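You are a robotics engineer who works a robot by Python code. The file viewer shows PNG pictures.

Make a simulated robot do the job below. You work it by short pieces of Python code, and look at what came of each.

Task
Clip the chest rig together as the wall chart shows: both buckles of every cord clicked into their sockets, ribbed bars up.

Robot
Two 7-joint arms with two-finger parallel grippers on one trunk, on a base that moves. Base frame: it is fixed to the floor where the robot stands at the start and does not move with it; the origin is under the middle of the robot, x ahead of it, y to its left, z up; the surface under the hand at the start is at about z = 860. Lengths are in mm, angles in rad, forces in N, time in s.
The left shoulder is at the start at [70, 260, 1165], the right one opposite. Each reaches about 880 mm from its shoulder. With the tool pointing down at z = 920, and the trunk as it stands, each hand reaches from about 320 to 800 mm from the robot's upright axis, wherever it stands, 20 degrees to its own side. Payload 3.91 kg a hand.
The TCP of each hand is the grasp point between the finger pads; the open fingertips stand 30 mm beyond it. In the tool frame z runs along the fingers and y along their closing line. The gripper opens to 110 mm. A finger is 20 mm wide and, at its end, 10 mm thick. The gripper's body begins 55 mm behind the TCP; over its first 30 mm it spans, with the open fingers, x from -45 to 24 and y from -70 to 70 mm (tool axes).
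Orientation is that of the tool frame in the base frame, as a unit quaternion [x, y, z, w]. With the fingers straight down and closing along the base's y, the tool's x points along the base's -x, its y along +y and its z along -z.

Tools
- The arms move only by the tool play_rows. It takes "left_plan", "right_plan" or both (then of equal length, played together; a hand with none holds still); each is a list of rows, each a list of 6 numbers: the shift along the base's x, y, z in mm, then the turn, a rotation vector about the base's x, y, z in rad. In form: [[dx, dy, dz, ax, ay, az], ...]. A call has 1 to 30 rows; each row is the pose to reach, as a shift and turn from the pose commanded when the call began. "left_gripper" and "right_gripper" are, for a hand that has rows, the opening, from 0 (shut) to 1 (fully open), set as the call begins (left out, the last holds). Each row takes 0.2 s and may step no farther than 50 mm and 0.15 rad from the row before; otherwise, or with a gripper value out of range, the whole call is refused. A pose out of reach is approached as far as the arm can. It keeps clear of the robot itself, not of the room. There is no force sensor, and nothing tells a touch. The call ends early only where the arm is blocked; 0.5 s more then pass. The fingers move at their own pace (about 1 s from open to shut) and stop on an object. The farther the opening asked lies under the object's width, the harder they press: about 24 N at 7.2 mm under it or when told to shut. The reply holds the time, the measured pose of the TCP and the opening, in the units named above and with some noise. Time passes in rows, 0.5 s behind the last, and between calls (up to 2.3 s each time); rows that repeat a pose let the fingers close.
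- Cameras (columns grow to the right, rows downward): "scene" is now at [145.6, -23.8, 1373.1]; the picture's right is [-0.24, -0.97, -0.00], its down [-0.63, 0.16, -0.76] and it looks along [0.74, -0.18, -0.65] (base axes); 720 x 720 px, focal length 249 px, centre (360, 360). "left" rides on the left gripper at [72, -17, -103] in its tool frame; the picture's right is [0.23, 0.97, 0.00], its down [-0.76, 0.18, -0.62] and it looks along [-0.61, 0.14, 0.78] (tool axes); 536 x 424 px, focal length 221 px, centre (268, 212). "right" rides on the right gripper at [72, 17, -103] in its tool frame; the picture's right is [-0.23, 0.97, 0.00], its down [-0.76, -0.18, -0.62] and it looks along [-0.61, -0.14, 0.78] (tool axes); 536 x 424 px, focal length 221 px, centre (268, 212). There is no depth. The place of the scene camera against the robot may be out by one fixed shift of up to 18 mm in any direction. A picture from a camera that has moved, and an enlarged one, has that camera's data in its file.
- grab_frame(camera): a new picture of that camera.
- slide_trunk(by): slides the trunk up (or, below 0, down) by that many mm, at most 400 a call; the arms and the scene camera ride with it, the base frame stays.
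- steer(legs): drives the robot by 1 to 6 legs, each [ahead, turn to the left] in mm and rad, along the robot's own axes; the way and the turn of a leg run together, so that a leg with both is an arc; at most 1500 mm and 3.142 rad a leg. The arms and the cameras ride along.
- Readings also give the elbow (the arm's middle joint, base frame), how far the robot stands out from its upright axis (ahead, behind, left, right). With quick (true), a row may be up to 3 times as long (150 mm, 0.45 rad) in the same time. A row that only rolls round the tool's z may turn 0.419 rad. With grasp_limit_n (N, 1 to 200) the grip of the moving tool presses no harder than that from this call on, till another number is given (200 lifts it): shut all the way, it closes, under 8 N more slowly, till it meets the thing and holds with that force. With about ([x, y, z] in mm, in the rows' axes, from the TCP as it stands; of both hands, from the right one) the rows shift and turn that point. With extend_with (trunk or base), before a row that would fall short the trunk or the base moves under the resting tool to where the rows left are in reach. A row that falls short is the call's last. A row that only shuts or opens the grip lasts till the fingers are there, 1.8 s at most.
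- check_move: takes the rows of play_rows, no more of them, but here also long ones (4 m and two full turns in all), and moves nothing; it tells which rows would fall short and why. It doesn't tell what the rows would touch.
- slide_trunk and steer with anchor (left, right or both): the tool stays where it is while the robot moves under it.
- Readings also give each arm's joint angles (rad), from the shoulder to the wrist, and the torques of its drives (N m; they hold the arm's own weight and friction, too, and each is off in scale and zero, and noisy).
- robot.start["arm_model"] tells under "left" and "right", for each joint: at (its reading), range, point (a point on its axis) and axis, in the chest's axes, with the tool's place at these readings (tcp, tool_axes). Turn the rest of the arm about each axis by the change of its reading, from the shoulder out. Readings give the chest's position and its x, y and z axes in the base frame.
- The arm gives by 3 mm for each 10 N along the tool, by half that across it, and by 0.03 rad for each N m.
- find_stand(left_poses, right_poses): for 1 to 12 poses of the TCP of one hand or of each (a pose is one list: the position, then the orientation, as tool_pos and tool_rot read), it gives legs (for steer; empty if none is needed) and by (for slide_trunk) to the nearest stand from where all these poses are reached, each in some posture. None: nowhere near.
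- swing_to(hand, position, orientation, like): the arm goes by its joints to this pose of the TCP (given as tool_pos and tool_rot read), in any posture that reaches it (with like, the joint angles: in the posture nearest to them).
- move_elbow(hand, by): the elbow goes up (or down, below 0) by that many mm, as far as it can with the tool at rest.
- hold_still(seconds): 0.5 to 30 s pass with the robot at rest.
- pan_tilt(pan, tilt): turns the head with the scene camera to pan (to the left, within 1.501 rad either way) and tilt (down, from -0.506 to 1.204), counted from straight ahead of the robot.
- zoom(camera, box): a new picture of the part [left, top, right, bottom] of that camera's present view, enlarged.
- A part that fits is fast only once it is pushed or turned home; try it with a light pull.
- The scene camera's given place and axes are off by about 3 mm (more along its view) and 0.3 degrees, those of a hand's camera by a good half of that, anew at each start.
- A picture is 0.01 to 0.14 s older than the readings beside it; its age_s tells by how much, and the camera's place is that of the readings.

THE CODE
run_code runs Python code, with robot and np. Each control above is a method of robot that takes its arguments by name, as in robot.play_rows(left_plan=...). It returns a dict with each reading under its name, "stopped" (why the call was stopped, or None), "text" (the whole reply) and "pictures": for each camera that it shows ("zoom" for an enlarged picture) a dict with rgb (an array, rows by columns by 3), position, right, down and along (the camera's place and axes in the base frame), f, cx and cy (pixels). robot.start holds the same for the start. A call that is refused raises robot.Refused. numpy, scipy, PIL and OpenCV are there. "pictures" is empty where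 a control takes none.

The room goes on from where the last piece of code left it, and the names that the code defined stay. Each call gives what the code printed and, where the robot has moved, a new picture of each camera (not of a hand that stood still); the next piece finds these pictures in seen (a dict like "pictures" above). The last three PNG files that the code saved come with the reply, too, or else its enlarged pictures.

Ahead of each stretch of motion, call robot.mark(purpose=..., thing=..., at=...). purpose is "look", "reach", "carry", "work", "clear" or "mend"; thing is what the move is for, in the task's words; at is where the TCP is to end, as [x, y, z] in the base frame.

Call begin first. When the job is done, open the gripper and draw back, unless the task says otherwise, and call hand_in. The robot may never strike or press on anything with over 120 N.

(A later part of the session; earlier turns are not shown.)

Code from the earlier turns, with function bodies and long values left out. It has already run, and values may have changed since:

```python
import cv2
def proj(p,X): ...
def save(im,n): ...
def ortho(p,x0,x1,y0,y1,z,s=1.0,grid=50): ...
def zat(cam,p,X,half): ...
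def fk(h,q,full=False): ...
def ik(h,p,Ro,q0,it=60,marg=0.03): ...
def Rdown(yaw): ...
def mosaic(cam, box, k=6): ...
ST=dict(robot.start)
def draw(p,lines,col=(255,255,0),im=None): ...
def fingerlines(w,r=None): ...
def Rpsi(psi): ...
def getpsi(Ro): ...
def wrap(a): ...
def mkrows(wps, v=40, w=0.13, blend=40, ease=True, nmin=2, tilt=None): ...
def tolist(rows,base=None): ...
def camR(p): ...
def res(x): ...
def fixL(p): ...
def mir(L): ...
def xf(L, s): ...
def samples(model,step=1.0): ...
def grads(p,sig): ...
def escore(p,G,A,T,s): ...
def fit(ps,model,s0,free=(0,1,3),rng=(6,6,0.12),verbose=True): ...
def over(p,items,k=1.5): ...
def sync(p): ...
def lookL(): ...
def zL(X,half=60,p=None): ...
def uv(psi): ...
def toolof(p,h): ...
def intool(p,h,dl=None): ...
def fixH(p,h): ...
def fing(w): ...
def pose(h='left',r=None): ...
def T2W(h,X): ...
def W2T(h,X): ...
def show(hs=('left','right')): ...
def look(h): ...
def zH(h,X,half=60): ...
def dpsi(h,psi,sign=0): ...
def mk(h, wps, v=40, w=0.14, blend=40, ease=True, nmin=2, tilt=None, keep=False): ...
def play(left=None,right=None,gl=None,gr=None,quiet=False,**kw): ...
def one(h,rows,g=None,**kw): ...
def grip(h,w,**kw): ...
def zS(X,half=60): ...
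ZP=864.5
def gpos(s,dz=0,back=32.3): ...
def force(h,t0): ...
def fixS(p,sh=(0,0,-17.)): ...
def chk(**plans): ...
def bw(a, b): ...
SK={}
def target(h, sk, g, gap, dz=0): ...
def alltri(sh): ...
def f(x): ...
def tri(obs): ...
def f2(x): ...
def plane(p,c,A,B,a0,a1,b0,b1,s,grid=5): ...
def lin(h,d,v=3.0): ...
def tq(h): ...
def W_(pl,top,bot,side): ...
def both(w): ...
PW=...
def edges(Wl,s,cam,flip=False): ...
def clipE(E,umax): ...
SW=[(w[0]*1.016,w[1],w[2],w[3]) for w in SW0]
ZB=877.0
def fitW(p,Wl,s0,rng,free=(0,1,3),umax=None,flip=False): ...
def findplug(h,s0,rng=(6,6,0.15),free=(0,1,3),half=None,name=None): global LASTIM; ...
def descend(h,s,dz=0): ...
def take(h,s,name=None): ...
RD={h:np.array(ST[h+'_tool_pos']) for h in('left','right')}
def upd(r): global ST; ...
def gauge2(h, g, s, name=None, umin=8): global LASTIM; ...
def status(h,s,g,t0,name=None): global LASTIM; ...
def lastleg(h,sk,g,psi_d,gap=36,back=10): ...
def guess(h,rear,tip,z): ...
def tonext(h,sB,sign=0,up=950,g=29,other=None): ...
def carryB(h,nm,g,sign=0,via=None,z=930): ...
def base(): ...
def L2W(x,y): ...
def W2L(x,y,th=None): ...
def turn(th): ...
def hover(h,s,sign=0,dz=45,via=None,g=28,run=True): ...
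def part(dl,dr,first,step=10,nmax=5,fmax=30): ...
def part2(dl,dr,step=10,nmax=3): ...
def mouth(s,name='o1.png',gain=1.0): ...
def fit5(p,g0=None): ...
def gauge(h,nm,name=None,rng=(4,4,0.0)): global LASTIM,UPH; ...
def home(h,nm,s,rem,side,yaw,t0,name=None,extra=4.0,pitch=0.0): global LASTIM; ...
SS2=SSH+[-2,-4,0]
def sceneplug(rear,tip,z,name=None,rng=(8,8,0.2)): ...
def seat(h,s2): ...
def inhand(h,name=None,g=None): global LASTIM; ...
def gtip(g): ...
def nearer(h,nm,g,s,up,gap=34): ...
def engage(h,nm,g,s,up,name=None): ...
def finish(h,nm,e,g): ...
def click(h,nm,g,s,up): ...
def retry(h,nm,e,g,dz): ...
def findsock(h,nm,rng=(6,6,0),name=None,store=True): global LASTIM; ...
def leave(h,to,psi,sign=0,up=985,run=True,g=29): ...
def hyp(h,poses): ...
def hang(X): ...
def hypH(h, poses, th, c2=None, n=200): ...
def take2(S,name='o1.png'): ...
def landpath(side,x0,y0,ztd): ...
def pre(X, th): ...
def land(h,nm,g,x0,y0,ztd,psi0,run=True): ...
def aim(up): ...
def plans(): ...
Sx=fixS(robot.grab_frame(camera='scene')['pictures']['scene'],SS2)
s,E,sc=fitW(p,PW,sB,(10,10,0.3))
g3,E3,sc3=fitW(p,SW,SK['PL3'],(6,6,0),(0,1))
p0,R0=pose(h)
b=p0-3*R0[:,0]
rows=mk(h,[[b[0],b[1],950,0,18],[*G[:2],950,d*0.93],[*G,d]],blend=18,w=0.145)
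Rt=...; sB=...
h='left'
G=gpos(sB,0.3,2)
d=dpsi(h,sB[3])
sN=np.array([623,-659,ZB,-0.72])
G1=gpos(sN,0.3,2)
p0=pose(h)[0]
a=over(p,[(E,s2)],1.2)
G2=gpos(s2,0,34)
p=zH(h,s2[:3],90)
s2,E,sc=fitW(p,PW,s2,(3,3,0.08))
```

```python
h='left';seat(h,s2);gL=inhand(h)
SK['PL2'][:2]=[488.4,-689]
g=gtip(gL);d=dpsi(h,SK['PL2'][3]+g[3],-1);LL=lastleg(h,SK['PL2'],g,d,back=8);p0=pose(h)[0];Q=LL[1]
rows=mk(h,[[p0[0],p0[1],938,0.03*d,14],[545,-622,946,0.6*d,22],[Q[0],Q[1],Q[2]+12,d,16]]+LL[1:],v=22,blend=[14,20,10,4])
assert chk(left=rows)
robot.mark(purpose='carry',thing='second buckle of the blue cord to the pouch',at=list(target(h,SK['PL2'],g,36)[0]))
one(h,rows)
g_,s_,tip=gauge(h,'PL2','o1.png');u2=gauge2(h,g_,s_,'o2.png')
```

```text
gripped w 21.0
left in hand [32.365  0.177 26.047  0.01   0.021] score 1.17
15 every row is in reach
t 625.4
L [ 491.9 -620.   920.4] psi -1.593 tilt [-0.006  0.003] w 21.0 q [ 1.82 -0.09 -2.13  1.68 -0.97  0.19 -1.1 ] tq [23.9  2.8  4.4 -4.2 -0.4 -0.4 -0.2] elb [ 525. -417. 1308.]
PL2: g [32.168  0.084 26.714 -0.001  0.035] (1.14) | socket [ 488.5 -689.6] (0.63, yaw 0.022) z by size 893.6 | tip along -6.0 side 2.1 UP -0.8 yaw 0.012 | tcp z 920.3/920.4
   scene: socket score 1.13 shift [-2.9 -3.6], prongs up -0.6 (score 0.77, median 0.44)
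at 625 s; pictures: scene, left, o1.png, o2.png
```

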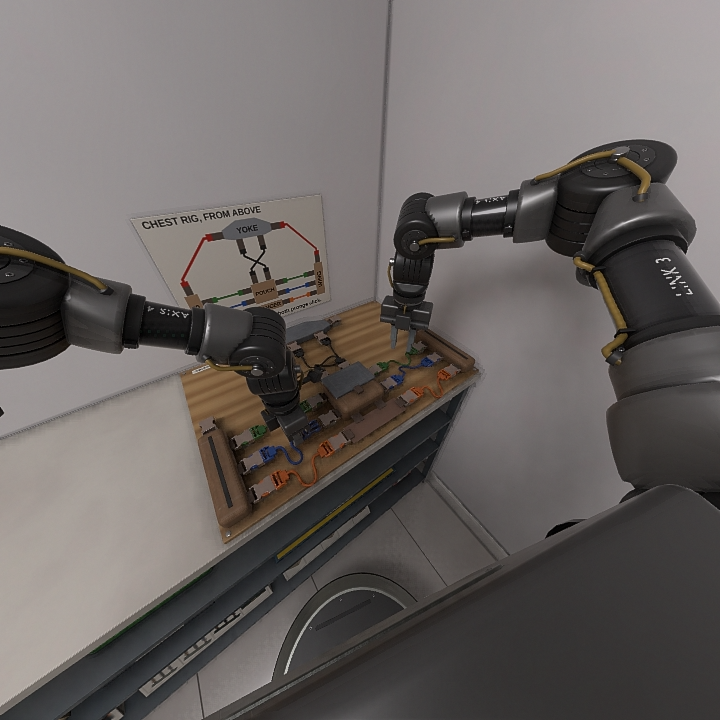

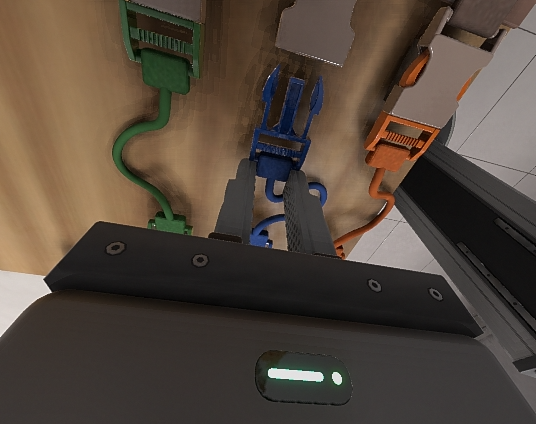

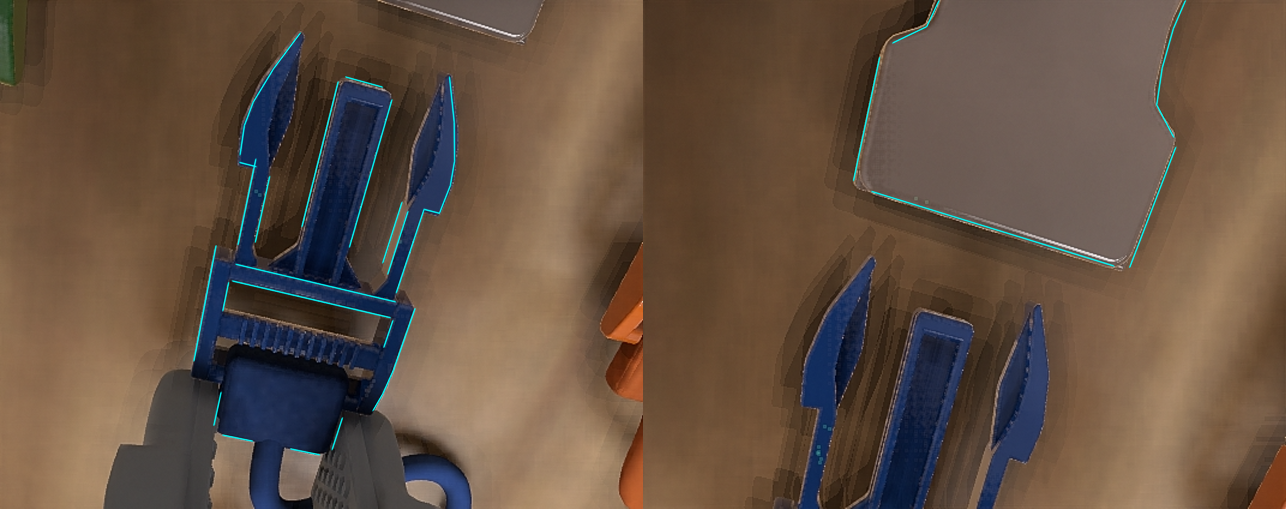

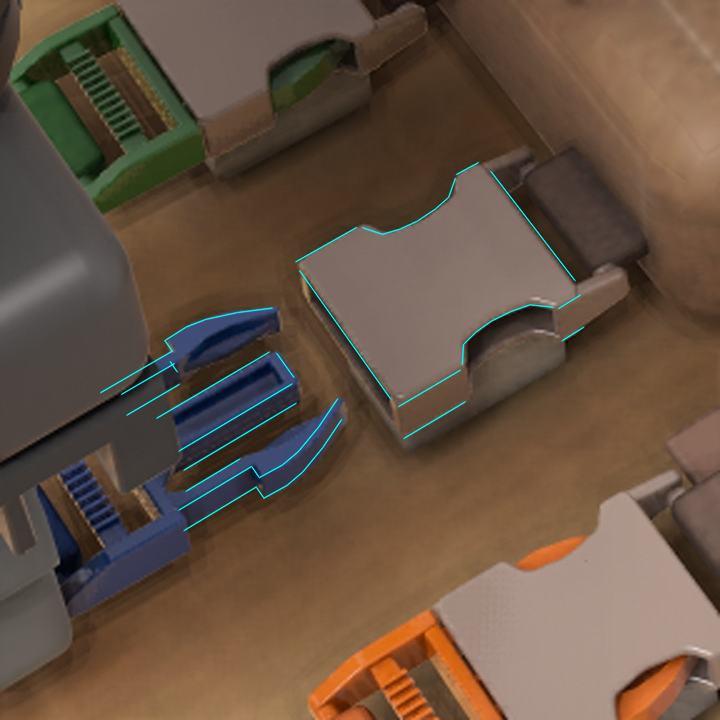

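```python
e=click('left','PL2',g_,s_,-1.1)
```

```text
left to go 26.8 side -0.6 yaw -0.001 force along -1.5 up 1.1 tcp z 920.3/920.9
   PL2: press 8.0 N, pull -3.5 N, came back 0.4 mm; tcp z 919.4
at 629 s; pictures: scene, left, o1.png
```

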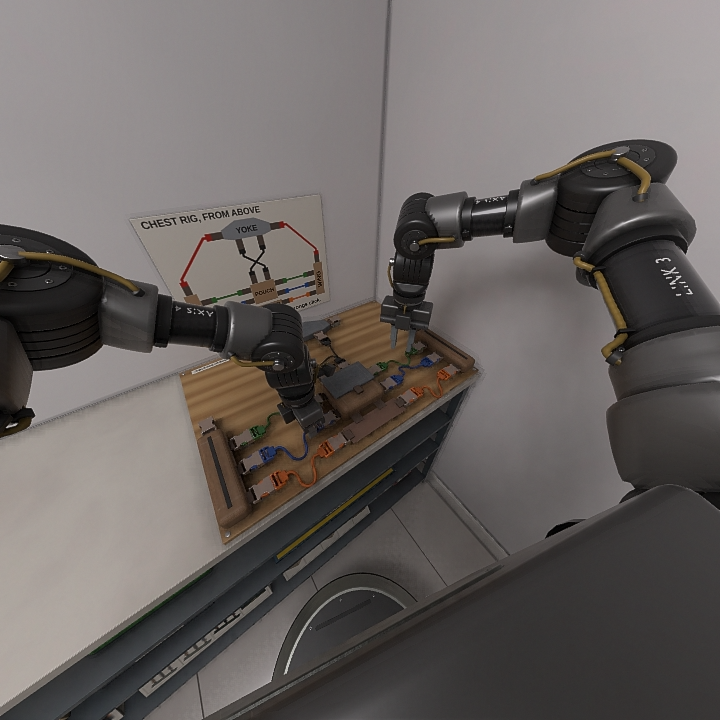

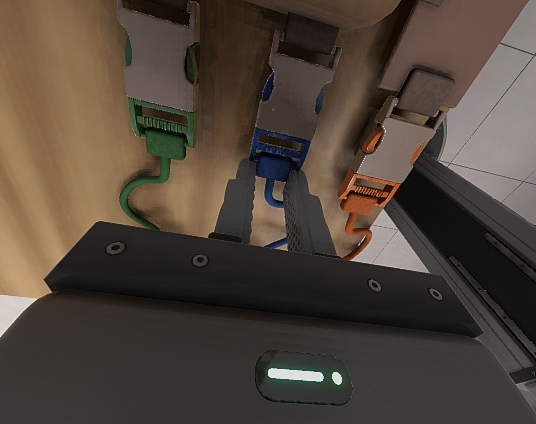

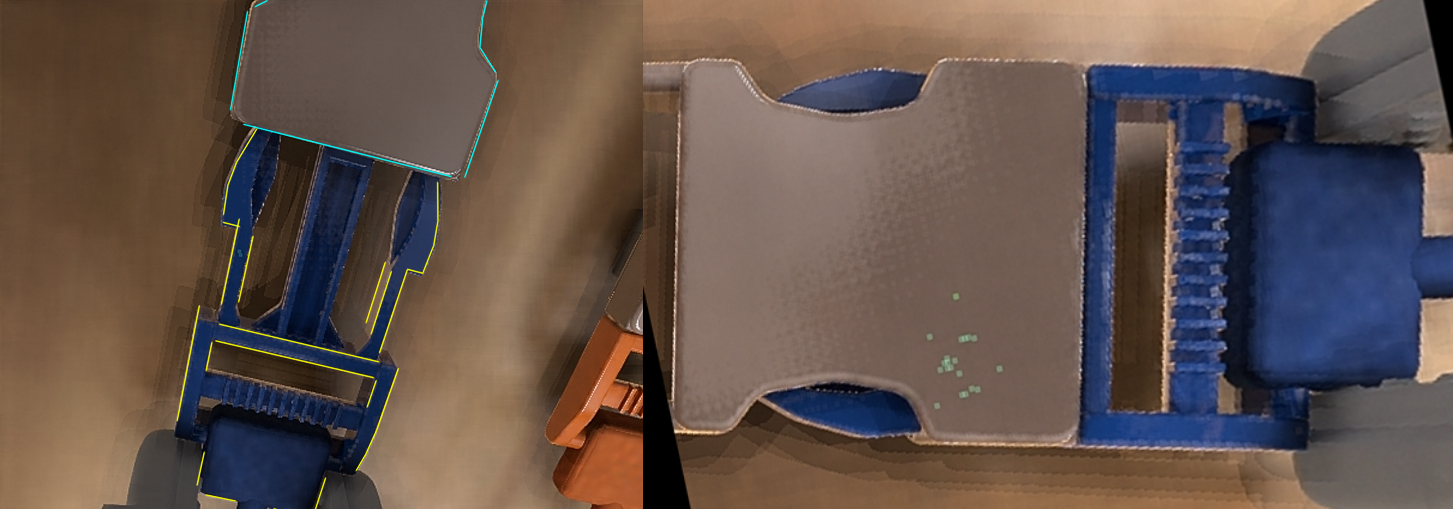

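```python
h='right';look(h)
def joints(h):
    q=np.array(ST[h+'_joint angles']);p,Ro,P,A=fk(h,q,True);C=np.array(ST['chest axes']).T;c=np.array(ST['chest position'])
    P=P@C.T+c;A=A@C.T;P+=pose(h)[0]-(C@p+c);return P,A
P,A=joints(h);print(np.round(P),np.round(A,2))
Sx=fixS(robot.grab_frame(camera='scene')['pictures']['scene'],SS2)
p=fixS(zat('scene',Sx,T2W(h,[0,0,-130]),75),SS2);im=cv2.resize(p['rgb'],None,fx=1.6,fy=1.6).copy()
def dots(X,col,r=2):
    for x in X:
        u,v=(proj(p,x)*1.6).astype(int);cv2.circle(im,(u,v),r,col,-1)
dots([P[5]+A[5]*t for t in range(-60,61,10)],(0,255,255),3)
e1=np.cross(A[5],[0,0,1]);e1/=np.linalg.norm(e1);e2=np.cross(A[5],e1)
for t,col in((40,(255,255,0)),(-40,(255,0,255))): dots([P[5]+A[5]*t+40*(np.cos(a)*e1+np.sin(a)*e2) for a in np.linspace(0,6.28,40)],col,1)
for z in(-55,-76,-100):
    dots([T2W(h,[-22,y,z]) for y in(-60,-56,-50,0,50,56,60)],(255,0,0),2)
save(im,'o1.png')
```

```text
[[   55.  -674.  1232.]
 [   33.  -743.  1232.]
 [   96.  -830.  1270.]
 [  267. -1018.  1349.]
 [  473.  -922.  1293.]
 [  489.  -941.  1220.]
 [  489.  -941.  1165.]] [[-0.31 -0.95 -0.  ]
 [ 0.38 -0.12 -0.92]
 [ 0.55 -0.77  0.33]
 [ 0.05  0.42  0.9 ]
 [ 0.59 -0.74  0.32]
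 [ 0.79  0.62 -0.  ]
 [-0.   -0.   -1.  ]]
at 629 s; pictures: o1.png
```

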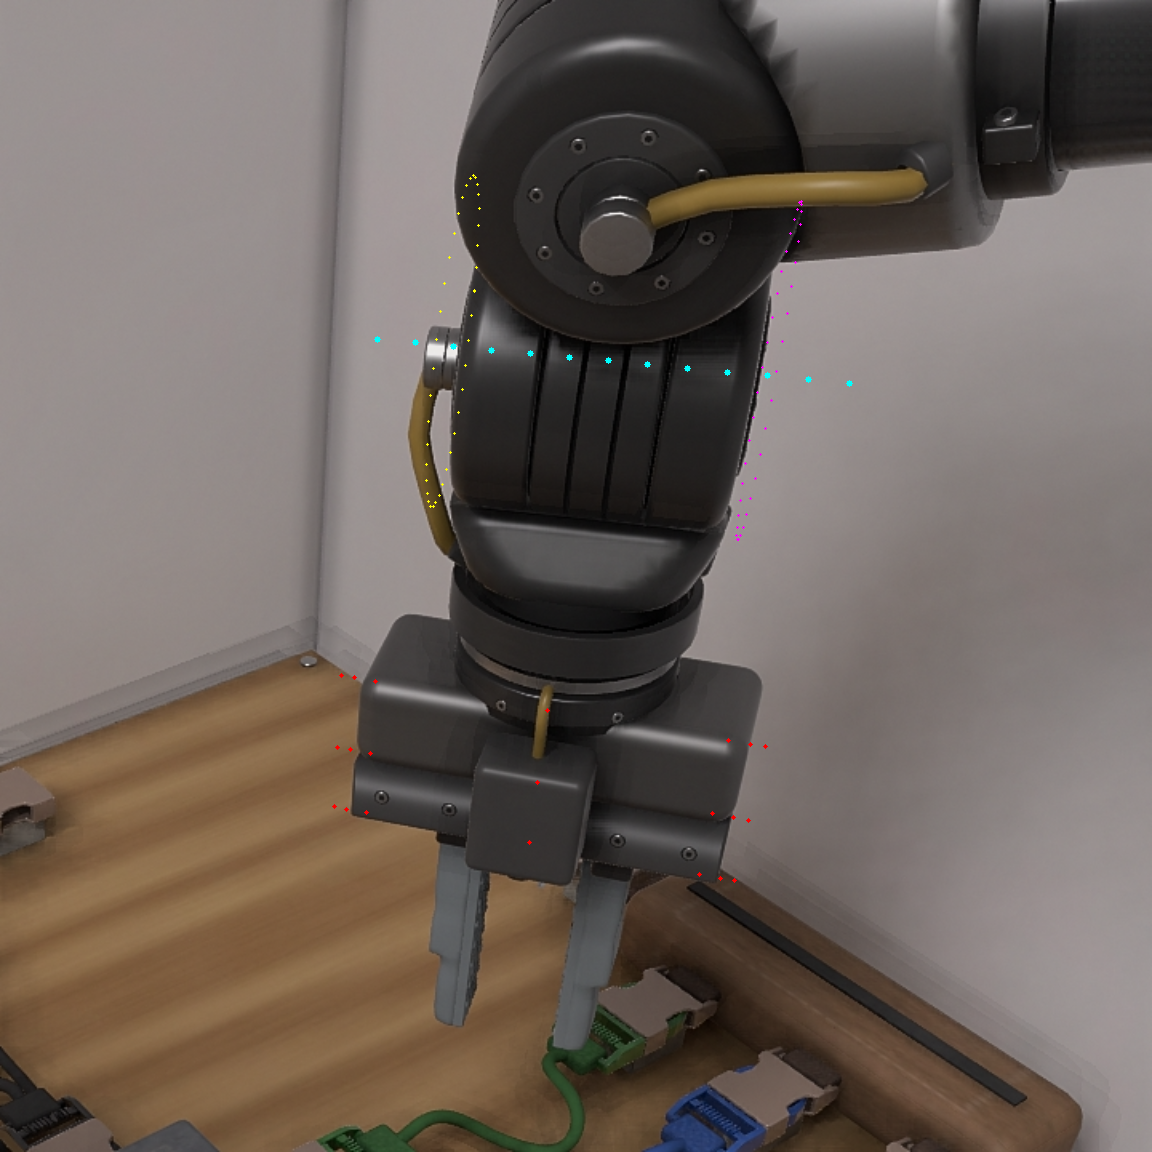

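```python
look('left');look('right')
for c2,th in (((69,90),0.4),((68,60),0.4),((69,90),0.3)):
    a=base()[1]-th
    k=lambda h,psi:getpsi(pose(h)[1])+wrap(psi+a-getpsi(pose(h)[1]))-a
    hypH('right',[[748,257,936,k('right',-1.61)],[748,254,891,k('right',-1.61)]],th,c2,150)
    hypH('left',[[641,257,936,k('left',-1.61)],[641,254,891,k('left',-1.61)]],th,c2,150)
for c2,th in (((62,-600),0.65),((62,-620),0.55),((62,-640),0.75)):
    hypH('right',[[717,-1154,937,-3.18],[707,-1154,920,-3.18],[667,-1152,920,-3.18]],th,c2,150)
    hypH('right',[[833,-1057,937,1.53],[833,-1047,920,1.53],[835,-1007,920,1.53]],th,c2,150)
```

```text
right th 0.40: every row is in reach
left th 0.40: left hand would fall short: row 2 (row 2: joint 2 at its end (1 is at the shoulder); short by 11.0 mm and 0.0 rad; another posture of the arm reaches 
right th 0.40: right hand would fall short: row 1, 2 (row 1: joint 3 at its end (1 is at the shoulder); short by 22.0 mm and 0.105 rad; another posture of the arm re
left th 0.40: every row is in reach
right th 0.30: right hand would fall short: row 1, 2 (row 1: the arm would meet the other arm; short by 44.0 mm and 0.175 rad; another posture of the arm reaches the
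left th 0.30: every row is in reach
right th 0.65: right hand would fall short: row 1, 2, 3 (row 1: joint 3, 5 at its end (1 is at the shoulder); short by 304.0 mm and 1.449 rad; another posture of the
right th 0.65: every row is in reach
right th 0.55: right hand would fall short: row 1 (row 1: joint 3, 5 at its end (1 is at the shoulder); short by 137.0 mm and 0.716 rad; another posture of the arm r
right th 0.55: every row is in reach
right th 0.75: right hand would fall short: row 1, 2, 3 (row 1: joint 3, 5 at its end (1 is at the shoulder); short by 351.0 mm and 1.676 rad; another posture of the
right th 0.75: every row is in reach
at 629 s; pictures: scene
```

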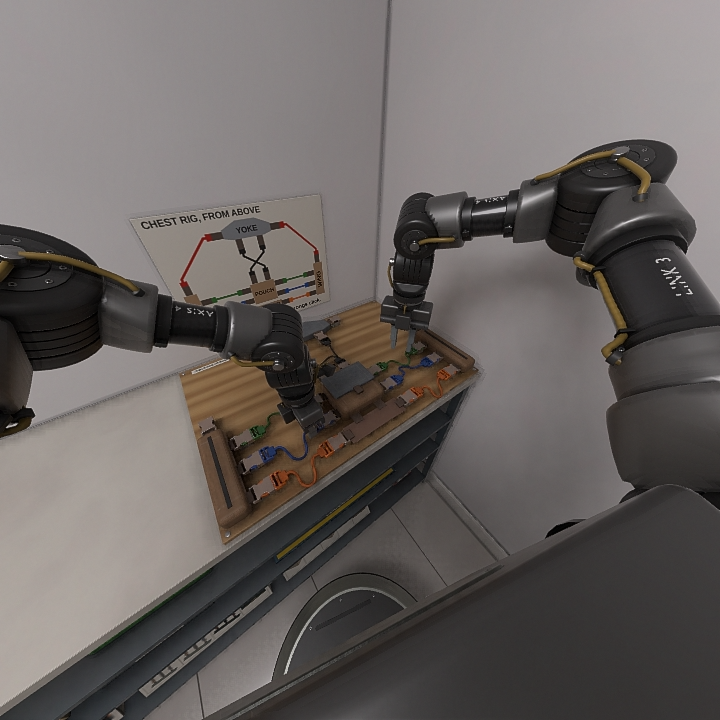

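```python
def hyp2(PL,PR,th,c2=None,dzt=0,n=260):
    # both arms; poses [x,y,z,psi] in the world, psi unwrapped against the robot (psi-th within the wrist's branch); dzt: trunk raised by
    c,t0=base();c2=c if c2 is None else np.array(c2,float);a=t0-th;M=np.array([[np.cos(a),-np.sin(a)],[np.sin(a),np.cos(a)]]);k={}
    for h,PS in(('left',PL),('right',PR)):
        p0=pose(h)[0];ps=getpsi(pose(h)[1]);q7=ST[h+'_joint angles'][6];sg=1 if h=='left' else -1
        pl=wrap(ps-t0);pl+=2*np.pi*np.round((sg*(q7+0.55)-pl)/(2*np.pi));L=[];N=max(len(PL),len(PR));PS=list(PS)+[PS[-1]]*(N-len(PS))
        for q in PS:
            xy=c+M@(np.array(q[:2])-c2);L.append([float(xy[0]-p0[0]),float(xy[1]-p0[1]),float(q[2]-dzt-p0[2]),0.,0.,float(q[3]-th-pl)])
        k[h+'_plan']=[list(np.array(L[0])*f_) for f_ in(1/3,2/3)]+L
    print('th %.2f'%th,c2,robot.check_move(**k)['text'][:n])
for c2,th in (((90,85),0.38),((85,80),0.38),((85,70),0.4)):
    hyp2([[535,428,1030,-1.61]]*2+[[620,290,980,-1.61],[641,257,936,-1.61],[641,254,890,-1.61]],[[748,257,936,-1.61],[748,254,890,-1.61],[740,40,930,-1.5]],th,c2)
for c2,th,dz in (((62,-600),0.65,130),((62,-620),0.55,130),((62,-640),0.75,130),((62,-600),0.65,0)):
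    Lp=[[c2[0]+520*np.cos(th)-250*np.sin(th),c2[1]+520*np.sin(th)+250*np.cos(th),1290 if dz else 1150,th+1.0]]
    hyp2(Lp,[[700,-1000,960,-2.0],[717,-1154,937,-3.18],[707,-1154,920,-3.18],[667,-1152,920,-3.18]],th,c2,dz)
    hyp2(Lp,[[700,-1000,960,0],[833,-1057,937,1.53],[833,-1047,920,1.53],[835,-1007,920,1.53]],th,c2,dz)
```

```text
th 0.38 [90. 85.] every row is in reach
th 0.38 [85. 80.] every row is in reach
th 0.40 [85. 70.] every row is in reach
th 0.65 [  62. -600.] every row is in reach
th 0.65 [  62. -600.] every row is in reach
th 0.55 [  62. -620.] every row is in reach
th 0.55 [  62. -620.] every row is in reach
th 0.75 [  62. -640.] every row is in reach
th 0.75 [  62. -640.] every row is in reach
th 0.65 [  62. -600.] right hand would fall short: row 3, 4, 5, 6 (row 3: joint 3, 5 at its end (1 is at the shoulder); short by 157.0 mm and 0.611 rad; another posture of the arm reaches the last pose; with extend_with the robot looks for a place from which the rows are in reach)
th 0.65 [  62. -600.] right hand would fall short: row 3, 4 (row 3: joint 3, 5 at its end (1 is at the shoulder); short by 157.0 mm and 0.0 rad; another posture of the arm reaches the last pose; with extend_with the robot looks for a place from which the rows are in reach)
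at 629 s; pictures: scene
```

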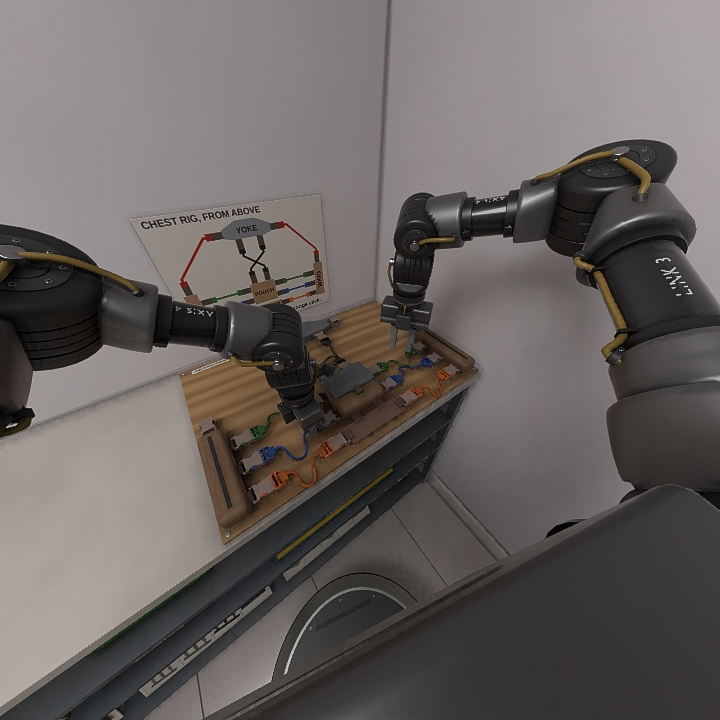

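```python
O1=[[600,-950,1305,0.1],[600,-1005,1250,0.1],[680,-1015,1205,0.2],[760,-1085,1110,0.5],[815,-1110,1010,1.1],[833,-1057,937,1.53],[835,-1007,920,1.53]]
O2=[[740,-900,1305,-2.1],[760,-940,1250,-2.1],[720,-1005,1205,-2.2],[720,-1080,1110,-2.6],[735,-1125,1000,-3.0],[717,-1150,937,-3.18],[667,-1152,920,-3.18]]
for c2,th in (((62,-580),0.55),((62,-600),0.4)):
  for dz in (150,190):
    Lp=[[c2[0]+500*np.cos(th)-250*np.sin(th),c2[1]+500*np.sin(th)+250*np.cos(th),1300,th+1.0]]
    print(dz,end=' O1 ');hyp2(Lp,O1,th,c2,dz,n=150);print(dz,end=' O2 ');hyp2(Lp,O2,th,c2,dz,n=150)
```

```text
150 O1 th 0.55 [  62. -580.] right hand would fall short: row 2, 3, 4, 5, 6, 7, 8 (row 2: joint 3, 5 at its end (1 is at the shoulder); short by 22.0 mm and 0.017 rad; another pos
150 O2 th 0.55 [  62. -580.] right hand would fall short: row 3, 4, 5, 6, 7, 8 (row 3: joint 3, 5 at its end (1 is at the shoulder); short by 90.0 mm and 0.471 rad; another postur
190 O1 th 0.55 [  62. -580.] right hand would fall short: row 2, 3, 4, 5, 6, 7, 8, 9 (row 2: joint 3, 5 at its end (1 is at the shoulder); short by 13.0 mm and 0.0 rad; the last p
190 O2 th 0.55 [  62. -580.] right hand would fall short: row 3, 4, 5, 6, 7 (row 3: joint 3, 5 at its end (1 is at the shoulder); short by 66.0 mm and 0.367 rad; another posture o
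150 O1 th 0.40 [  62. -600.] right hand would fall short: row 3, 4, 5, 6, 7, 8, 9 (row 3: joint 3, 5 at its end (1 is at the shoulder); short by 61.0 mm and 0.07 rad; the last pos
150 O2 th 0.40 [  62. -600.] every row is in reach
190 O1 th 0.40 [  62. -600.] right hand would fall short: row 3, 4, 5, 7, 8, 9 (row 3: joint 3, 5 at its end (1 is at the shoulder); short by 48.0 mm and 0.052 rad; the last pose 
190 O2 th 0.40 [  62. -600.] every row is in reach
at 629 s; pictures: scene
```

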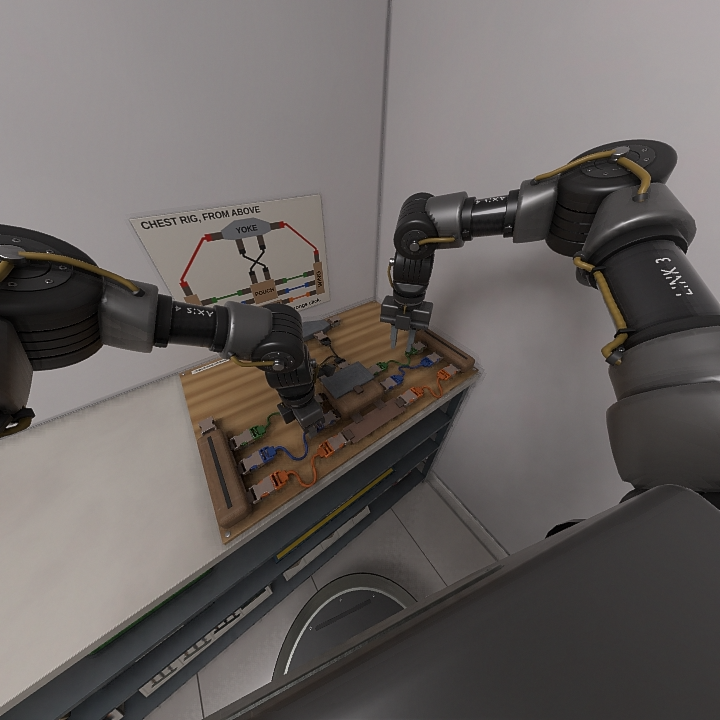

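```python
h='left';th=base()[1];X=np.r_[L2W(560,130),1020]
robot.mark(purpose='clear',thing='blue buckle clicked into the pouch',at=list(X))
leave(h,X,-1.99+th)
save(zS([500,-610,885],75)['rgb'],'o1.png')
c=base()[0];tgt=np.array([86,78]);hd=np.arctan2(*(tgt-c)[::-1]);print(hd,np.linalg.norm(tgt-c))
robot.mark(purpose='reach',thing='free buckles of the red cords',at=[748,254,891])
turn(hd);show()
```

```text
10 every row is in reach
t 632.5
L [ 621.2 -521.2 1015.9] psi -2.306 tilt [0.002 0.001] w 28.9 q [ 2.02  0.18 -2.22  1.6  -1.    0.43 -2.17] tq [26.2  1.8  4.2 -5.3 -0.2 -0.2 -0.2] elb [ 536. -312. 1380.]
1.4997077677350013 553.2974787580366
base (array([  46.6, -473.6]), np.float64(1.5117645221483178)) None
L [ -49.5   96.5 1016. ] psi -0.485 tilt [0.002 0.003] w 28.9 q [ 2.02  0.18 -2.22  1.6  -1.    0.43 -2.17] tq [26.1  2.   3.5 -5.2 -0.4 -0.3 -0.2] elb [-233.  -37. 1380.]
R [ 386.2   73.2 1028.6] psi 0.837 tilt [-0.001  0.001] w 29.1 q [ 1.98  0.59 -2.1   1.61 -1.27  0.32  0.08] tq [20.8 -2.5  6.8 -1.4  0.1  0.  -0.1] elb [ 516. -126. 1350.]
at 637 s; pictures: scene, right, left, o1.png
```

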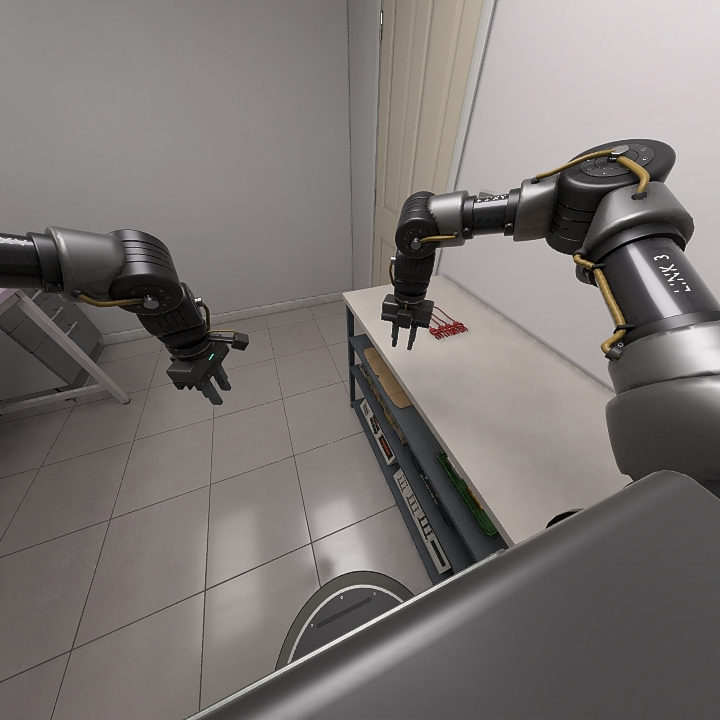

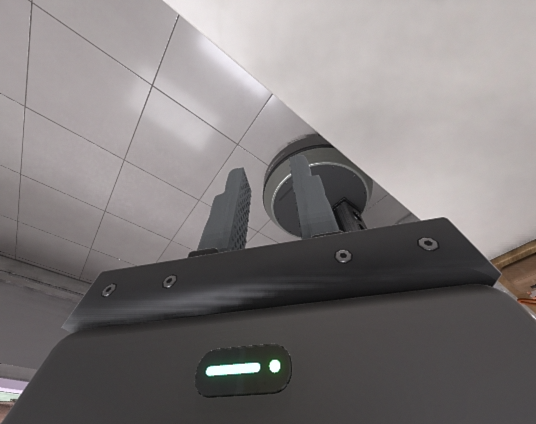

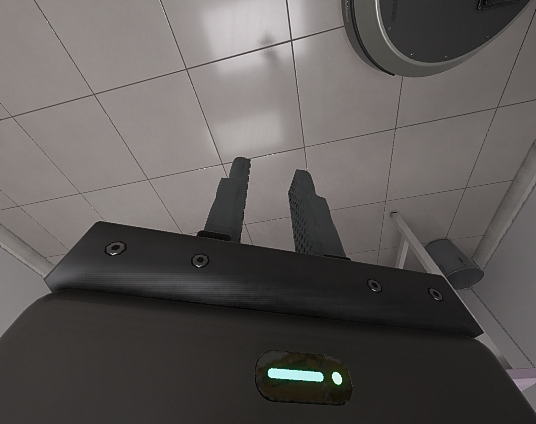

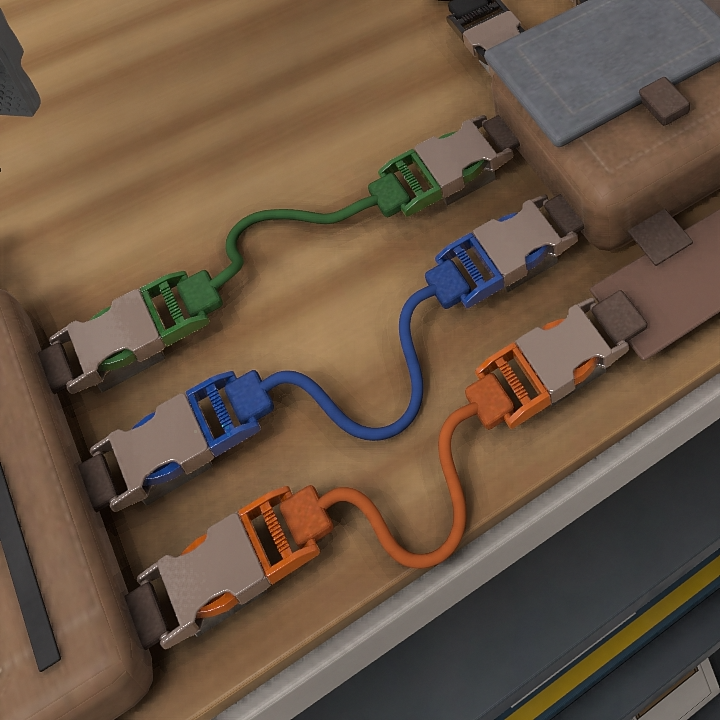

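```python
th=base()[1]
r=upd(robot.steer(legs=[[552,0],[0,float(0.39-th)]]));print(base(),r['stopped'])
look('left');look('right');show()
Sx=fixS(robot.grab_frame(camera='scene')['pictures']['scene'],SS2)
p=fixS(zat('scene',Sx,[695,300,865],55),SS2)
save(ortho(p,580,810,170,420,ZP+3,4),'o1.png')
```

```text
(array([74.9, 63.9]), np.float64(0.40771496833210313)) None
L [ 538.   407.9 1016.3] psi -1.589 tilt [-0.     0.002] w 28.9 q [ 2.02  0.18 -2.22  1.6  -1.    0.43 -2.17] tq [26.1  2.3  4.1 -5.4 -0.3 -0.4 -0.1] elb [ 336.  507. 1377.]
R [ 713.3    6.9 1031. ] psi -0.267 tilt [-0.004  0.001] w 29.1 q [ 1.98  0.6  -2.1   1.61 -1.27  0.32  0.08] tq [21.7 -3.4  6.8 -1.7 -0.2  0.  -0.1] elb [ 600. -197. 1346.]
at 644 s; pictures: scene, right, left, o1.png
```

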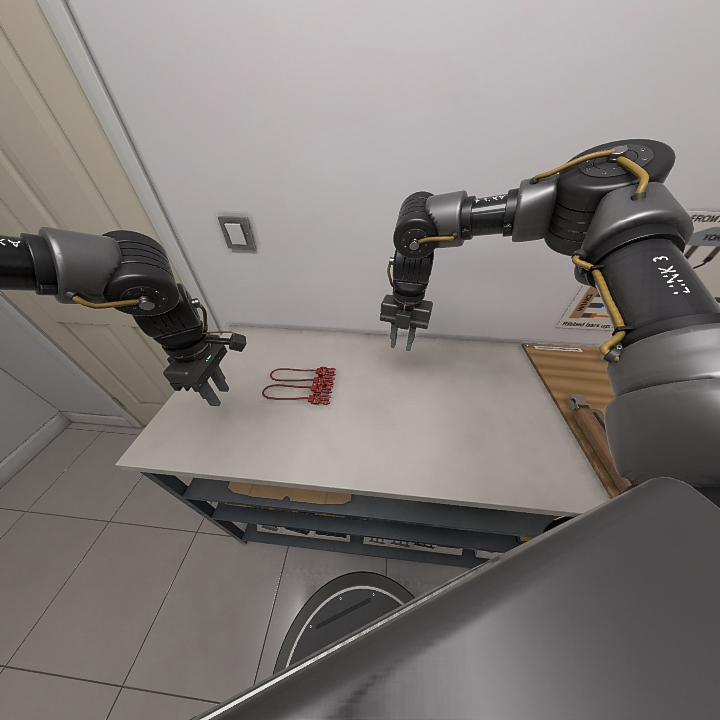

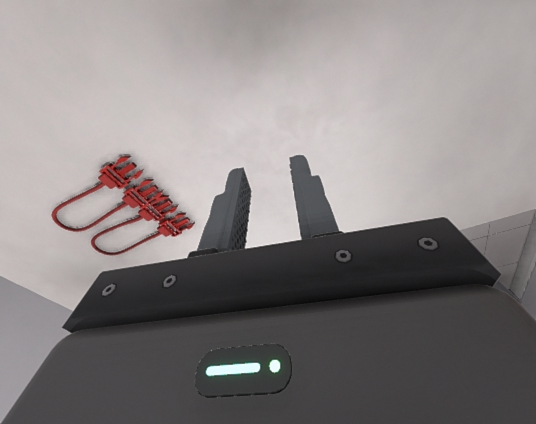

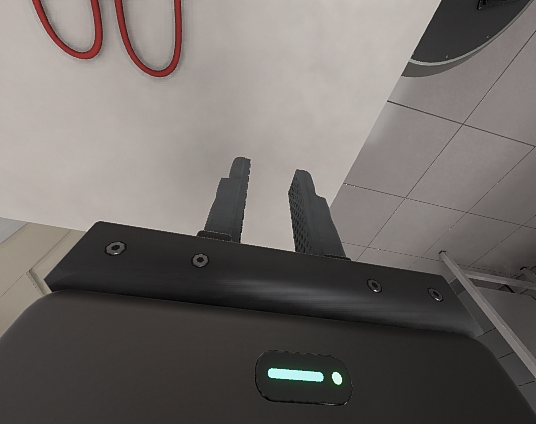

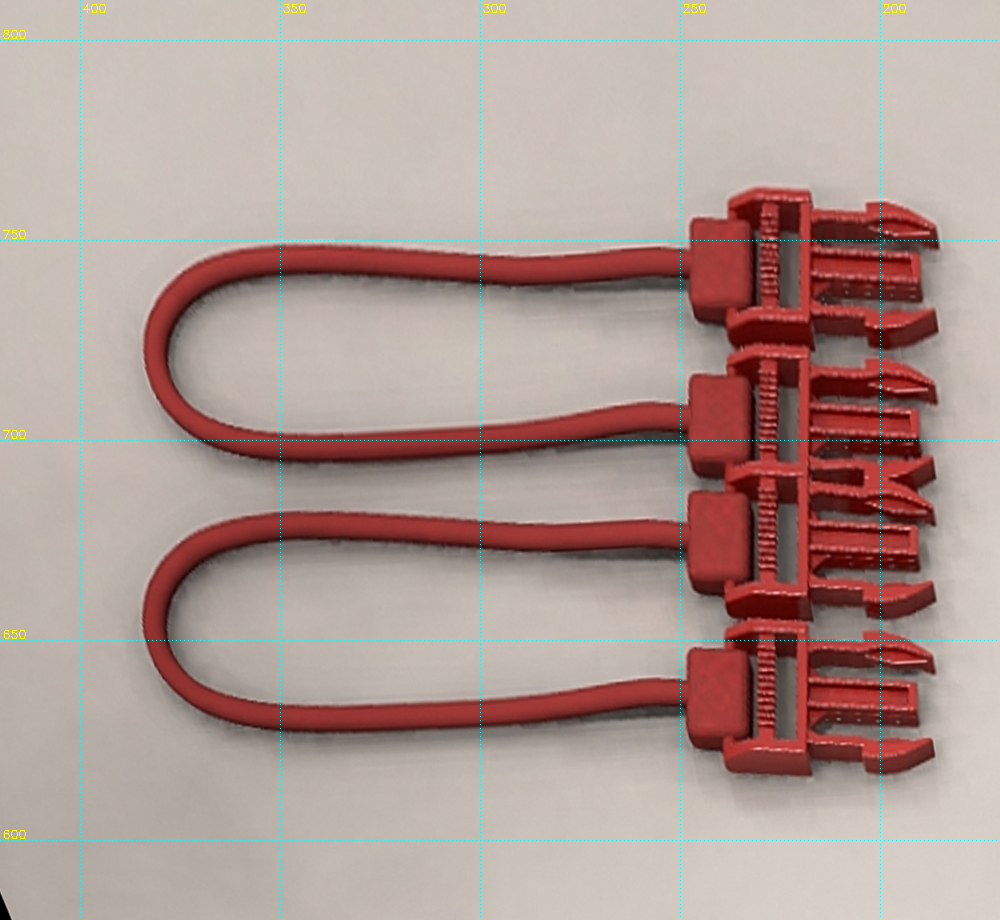

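```python
h='right'
RB=findplug(h,[744.5,218,ZP,-1.58],(8,8,0.1),name='o2.png');RA=np.array([637,218.5,ZP,-1.58])
RB=np.r_[(RB[:2]+[744,218])/2,ZP,-1.58]
hyp('left',[[620,290,980,-1.58],[*gpos(RA,45,35),-1.58],[*gpos(RA,-1),-1.58]])
hyp(h,[[730,120,1000,-0.9],[*gpos(RB,40,35),-1.58],[*gpos(RB,-1,35),-1.58]])
G=gpos(RB,40,35);d=dpsi(h,RB[3])
rows=mk(h,[[735,190,985,d*0.75],[*G,d,22]],v=32,blend=50)
if chk(right=rows):
    robot.mark(purpose='reach',thing='free buckle of the far red cord',at=list(gpos(RB)))
    one(h,rows,28);look(h);RB=findplug(h,RB,(6,6,0.08),name='o1.png')
```

```text
buckle [745.615 218.577 864.5    -1.573] score 1.02 | free: z 865.4 pitch -0.03 roll -0.01 score 1.08
every row is in reach
right hand would fall short: row 3 (row 3: joint 3 at its end (1 is at the shoulder); short by 21.0 mm and 0.0 rad; another posture of the arm reaches the last pose; with extend_with the robot looks for a place from which the rows are in reach)
13 every row is in reach
t 646.9
R [745.6 249.9 928.8] psi -1.579 tilt [-0.001 -0.001] w 27.7 q [ 1.59 -0.26 -2.56  0.37 -1.08  0.9   1.28] tq [25.4 -0.7  1.6 -4.8  0.   0.2 -0. ] elb [ 530.  102. 1209.]
buckle [747.824 218.023 864.5    -1.575] score 0.85 | free: z 863.6 pitch -0.05 roll -0.02 score 0.88
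at 647 s; pictures: scene, right, o2.png, o1.png
```

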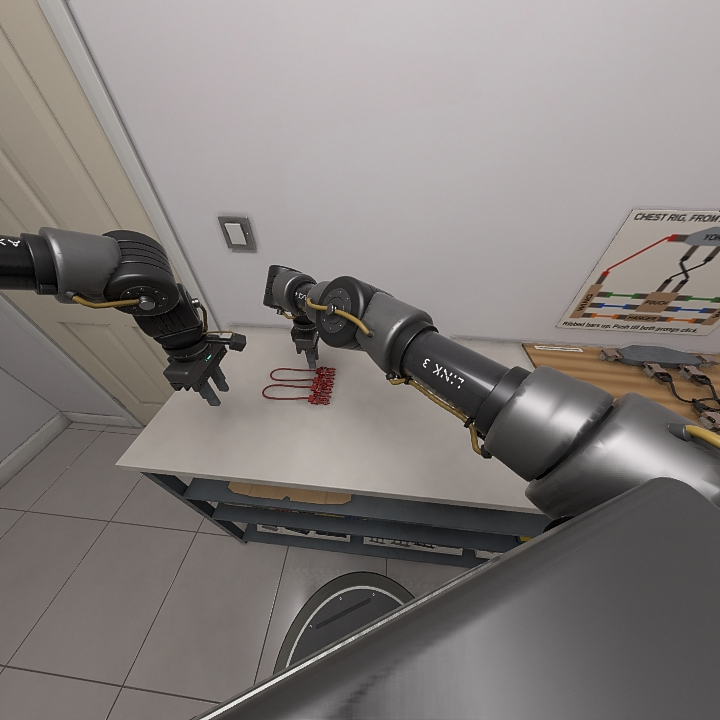

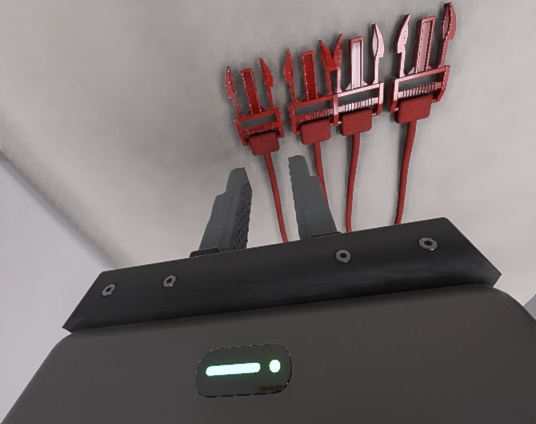

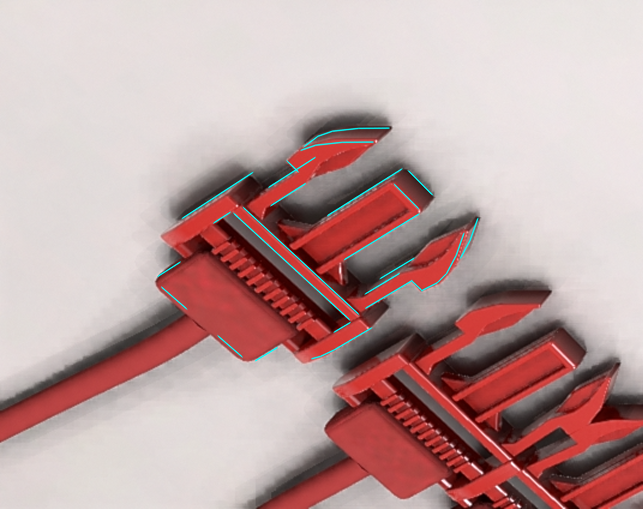

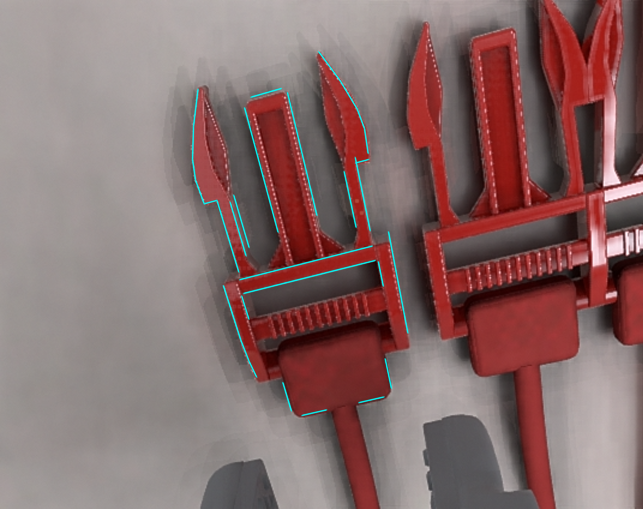

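```python
h='right';G=gpos(RB,0,35);print(G,pose(h)[0])
for dz in (20,25,30,34):
    print(dz,end=' ');hyp(h,[[G[0],G[1],G[2]+dz+4,-1.575],[G[0],G[1],G[2]+dz-1,-1.575]])
hypH(h,[[G[0],G[1],G[2]+20,-1.575],[G[0],G[1],G[2]-1,-1.575]],0.44)
hypH(h,[[G[0],G[1],G[2]+20,-1.575],[G[0],G[1],G[2]-1,-1.575]],0.47)
hypH('left',[[620,290,980,-1.58],[*gpos(RA,45,35),-1.58],[*gpos(RA,-1),-1.58]],0.45)
```

```text
[747.957 253.022 891.2  ] [746.34 250.73 928.84]
20 right hand would fall short: row 1, 2 (row 1: joint 3 at its end (1 is at the shoulder); short by 5.0 mm and 0.0 rad; another posture of the arm reaches the last pose; with extend_with the robot looks for a place from which the rows are in reach)
25 right hand would fall short: row 2 (row 2: joint 3 at its end (1 is at the shoulder); short by 5.0 mm and 0.0 rad; another posture of the arm reaches the last pose; with extend_with the robot looks for a place from which the rows are in reach)
30 right hand would fall short: row 2 (row 2: joint 3 at its end (1 is at the shoulder); short by 5.0 mm and 0.0 rad; another posture of the arm reaches the last pose; with extend_with the robot looks for a place from which the rows are in reach)
34 every row is in reach
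right th 0.44: every row is in reach
right th 0.47: every row is in reach
left th 0.45: left hand would fall short: row 1, 2, 3 (row 1: the arm would meet the other arm; short by 52.0 mm and 0.0 rad; another posture of the arm reaches the last pose; with extend_with the robot looks for a
at 647 s; pictures: scene
```

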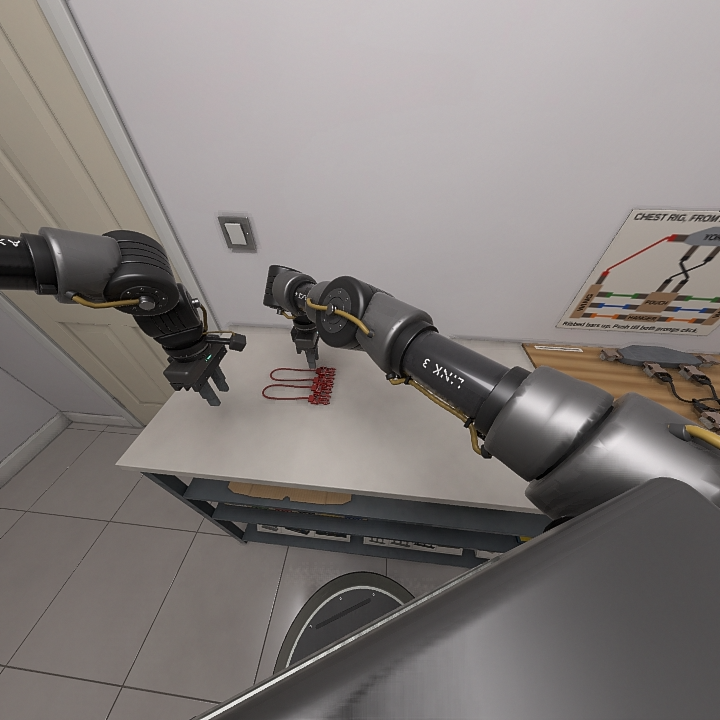

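```python
h='right'
r=upd(robot.steer(legs=[[17,0]],anchor='right'));print(base(),r['stopped']);look('left');look(h);show()
RB=findplug(h,RB,(6,6,0.08));G=gpos(RB,0,35);d=dpsi(h,RB[3])
if chk(right=mk(h,[[G[0],G[1],G[2]+20,d,14],[G[0],G[1],G[2]-1.5,d,9]],blend=8)):
    gR=take(h,RB,'o1.png');show()
```

```text
(array([90.2, 70.2]), np.float64(0.40659871740041137)) None
L [ 553.6  412.2 1018. ] psi -1.589 tilt [0.002 0.003] w 28.9 q [ 2.02  0.18 -2.22  1.6  -1.    0.43 -2.17] tq [26.   2.1  4.1 -5.2 -0.3 -0.4 -0.1] elb [ 352.  513. 1378.]
R [743.8 249.5 930. ] psi -1.580 tilt [ 0.001 -0.002] w 27.7 q [ 1.61 -0.18 -2.2   0.49 -1.27  0.57  1.16] tq [25.6 -0.2  2.5 -3.6  0.   0.1 -0. ] elb [ 559.   88. 1228.]
buckle [746.425 218.353 864.5    -1.575] score 0.86 | free: z 863.8 pitch -0.05 roll -0.01 score 0.89
6 every row is in reach
at bottom, buckle in tool [35.61   1.381 26.356] dpsi -0.006 z 890.85 score 0.89
gripped w 21.4
right in hand [32.258 -0.421 25.723 -0.019  0.035] score 0.91
grip z 26.360000000000014
L [ 555.   412.3 1016.3] psi -1.591 tilt [0.001 0.004] w 28.9 q [ 2.02  0.18 -2.22  1.6  -1.    0.43 -2.17] tq [26.2  1.7  3.8 -5.4 -0.3 -0.4 -0.2] elb [ 353.  513. 1378.]
R [747.3 248.8 890.9] psi -1.572 tilt [-0.     0.001] w 21.4 q [ 1.54 -0.22 -2.36  0.44 -1.14  0.67  1.22] tq [25.2 -1.2  2.3 -3.9  0.1  0.1  0.1] elb [ 549.   96. 1197.]
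at 651 s; pictures: scene, right, left, o1.png
```

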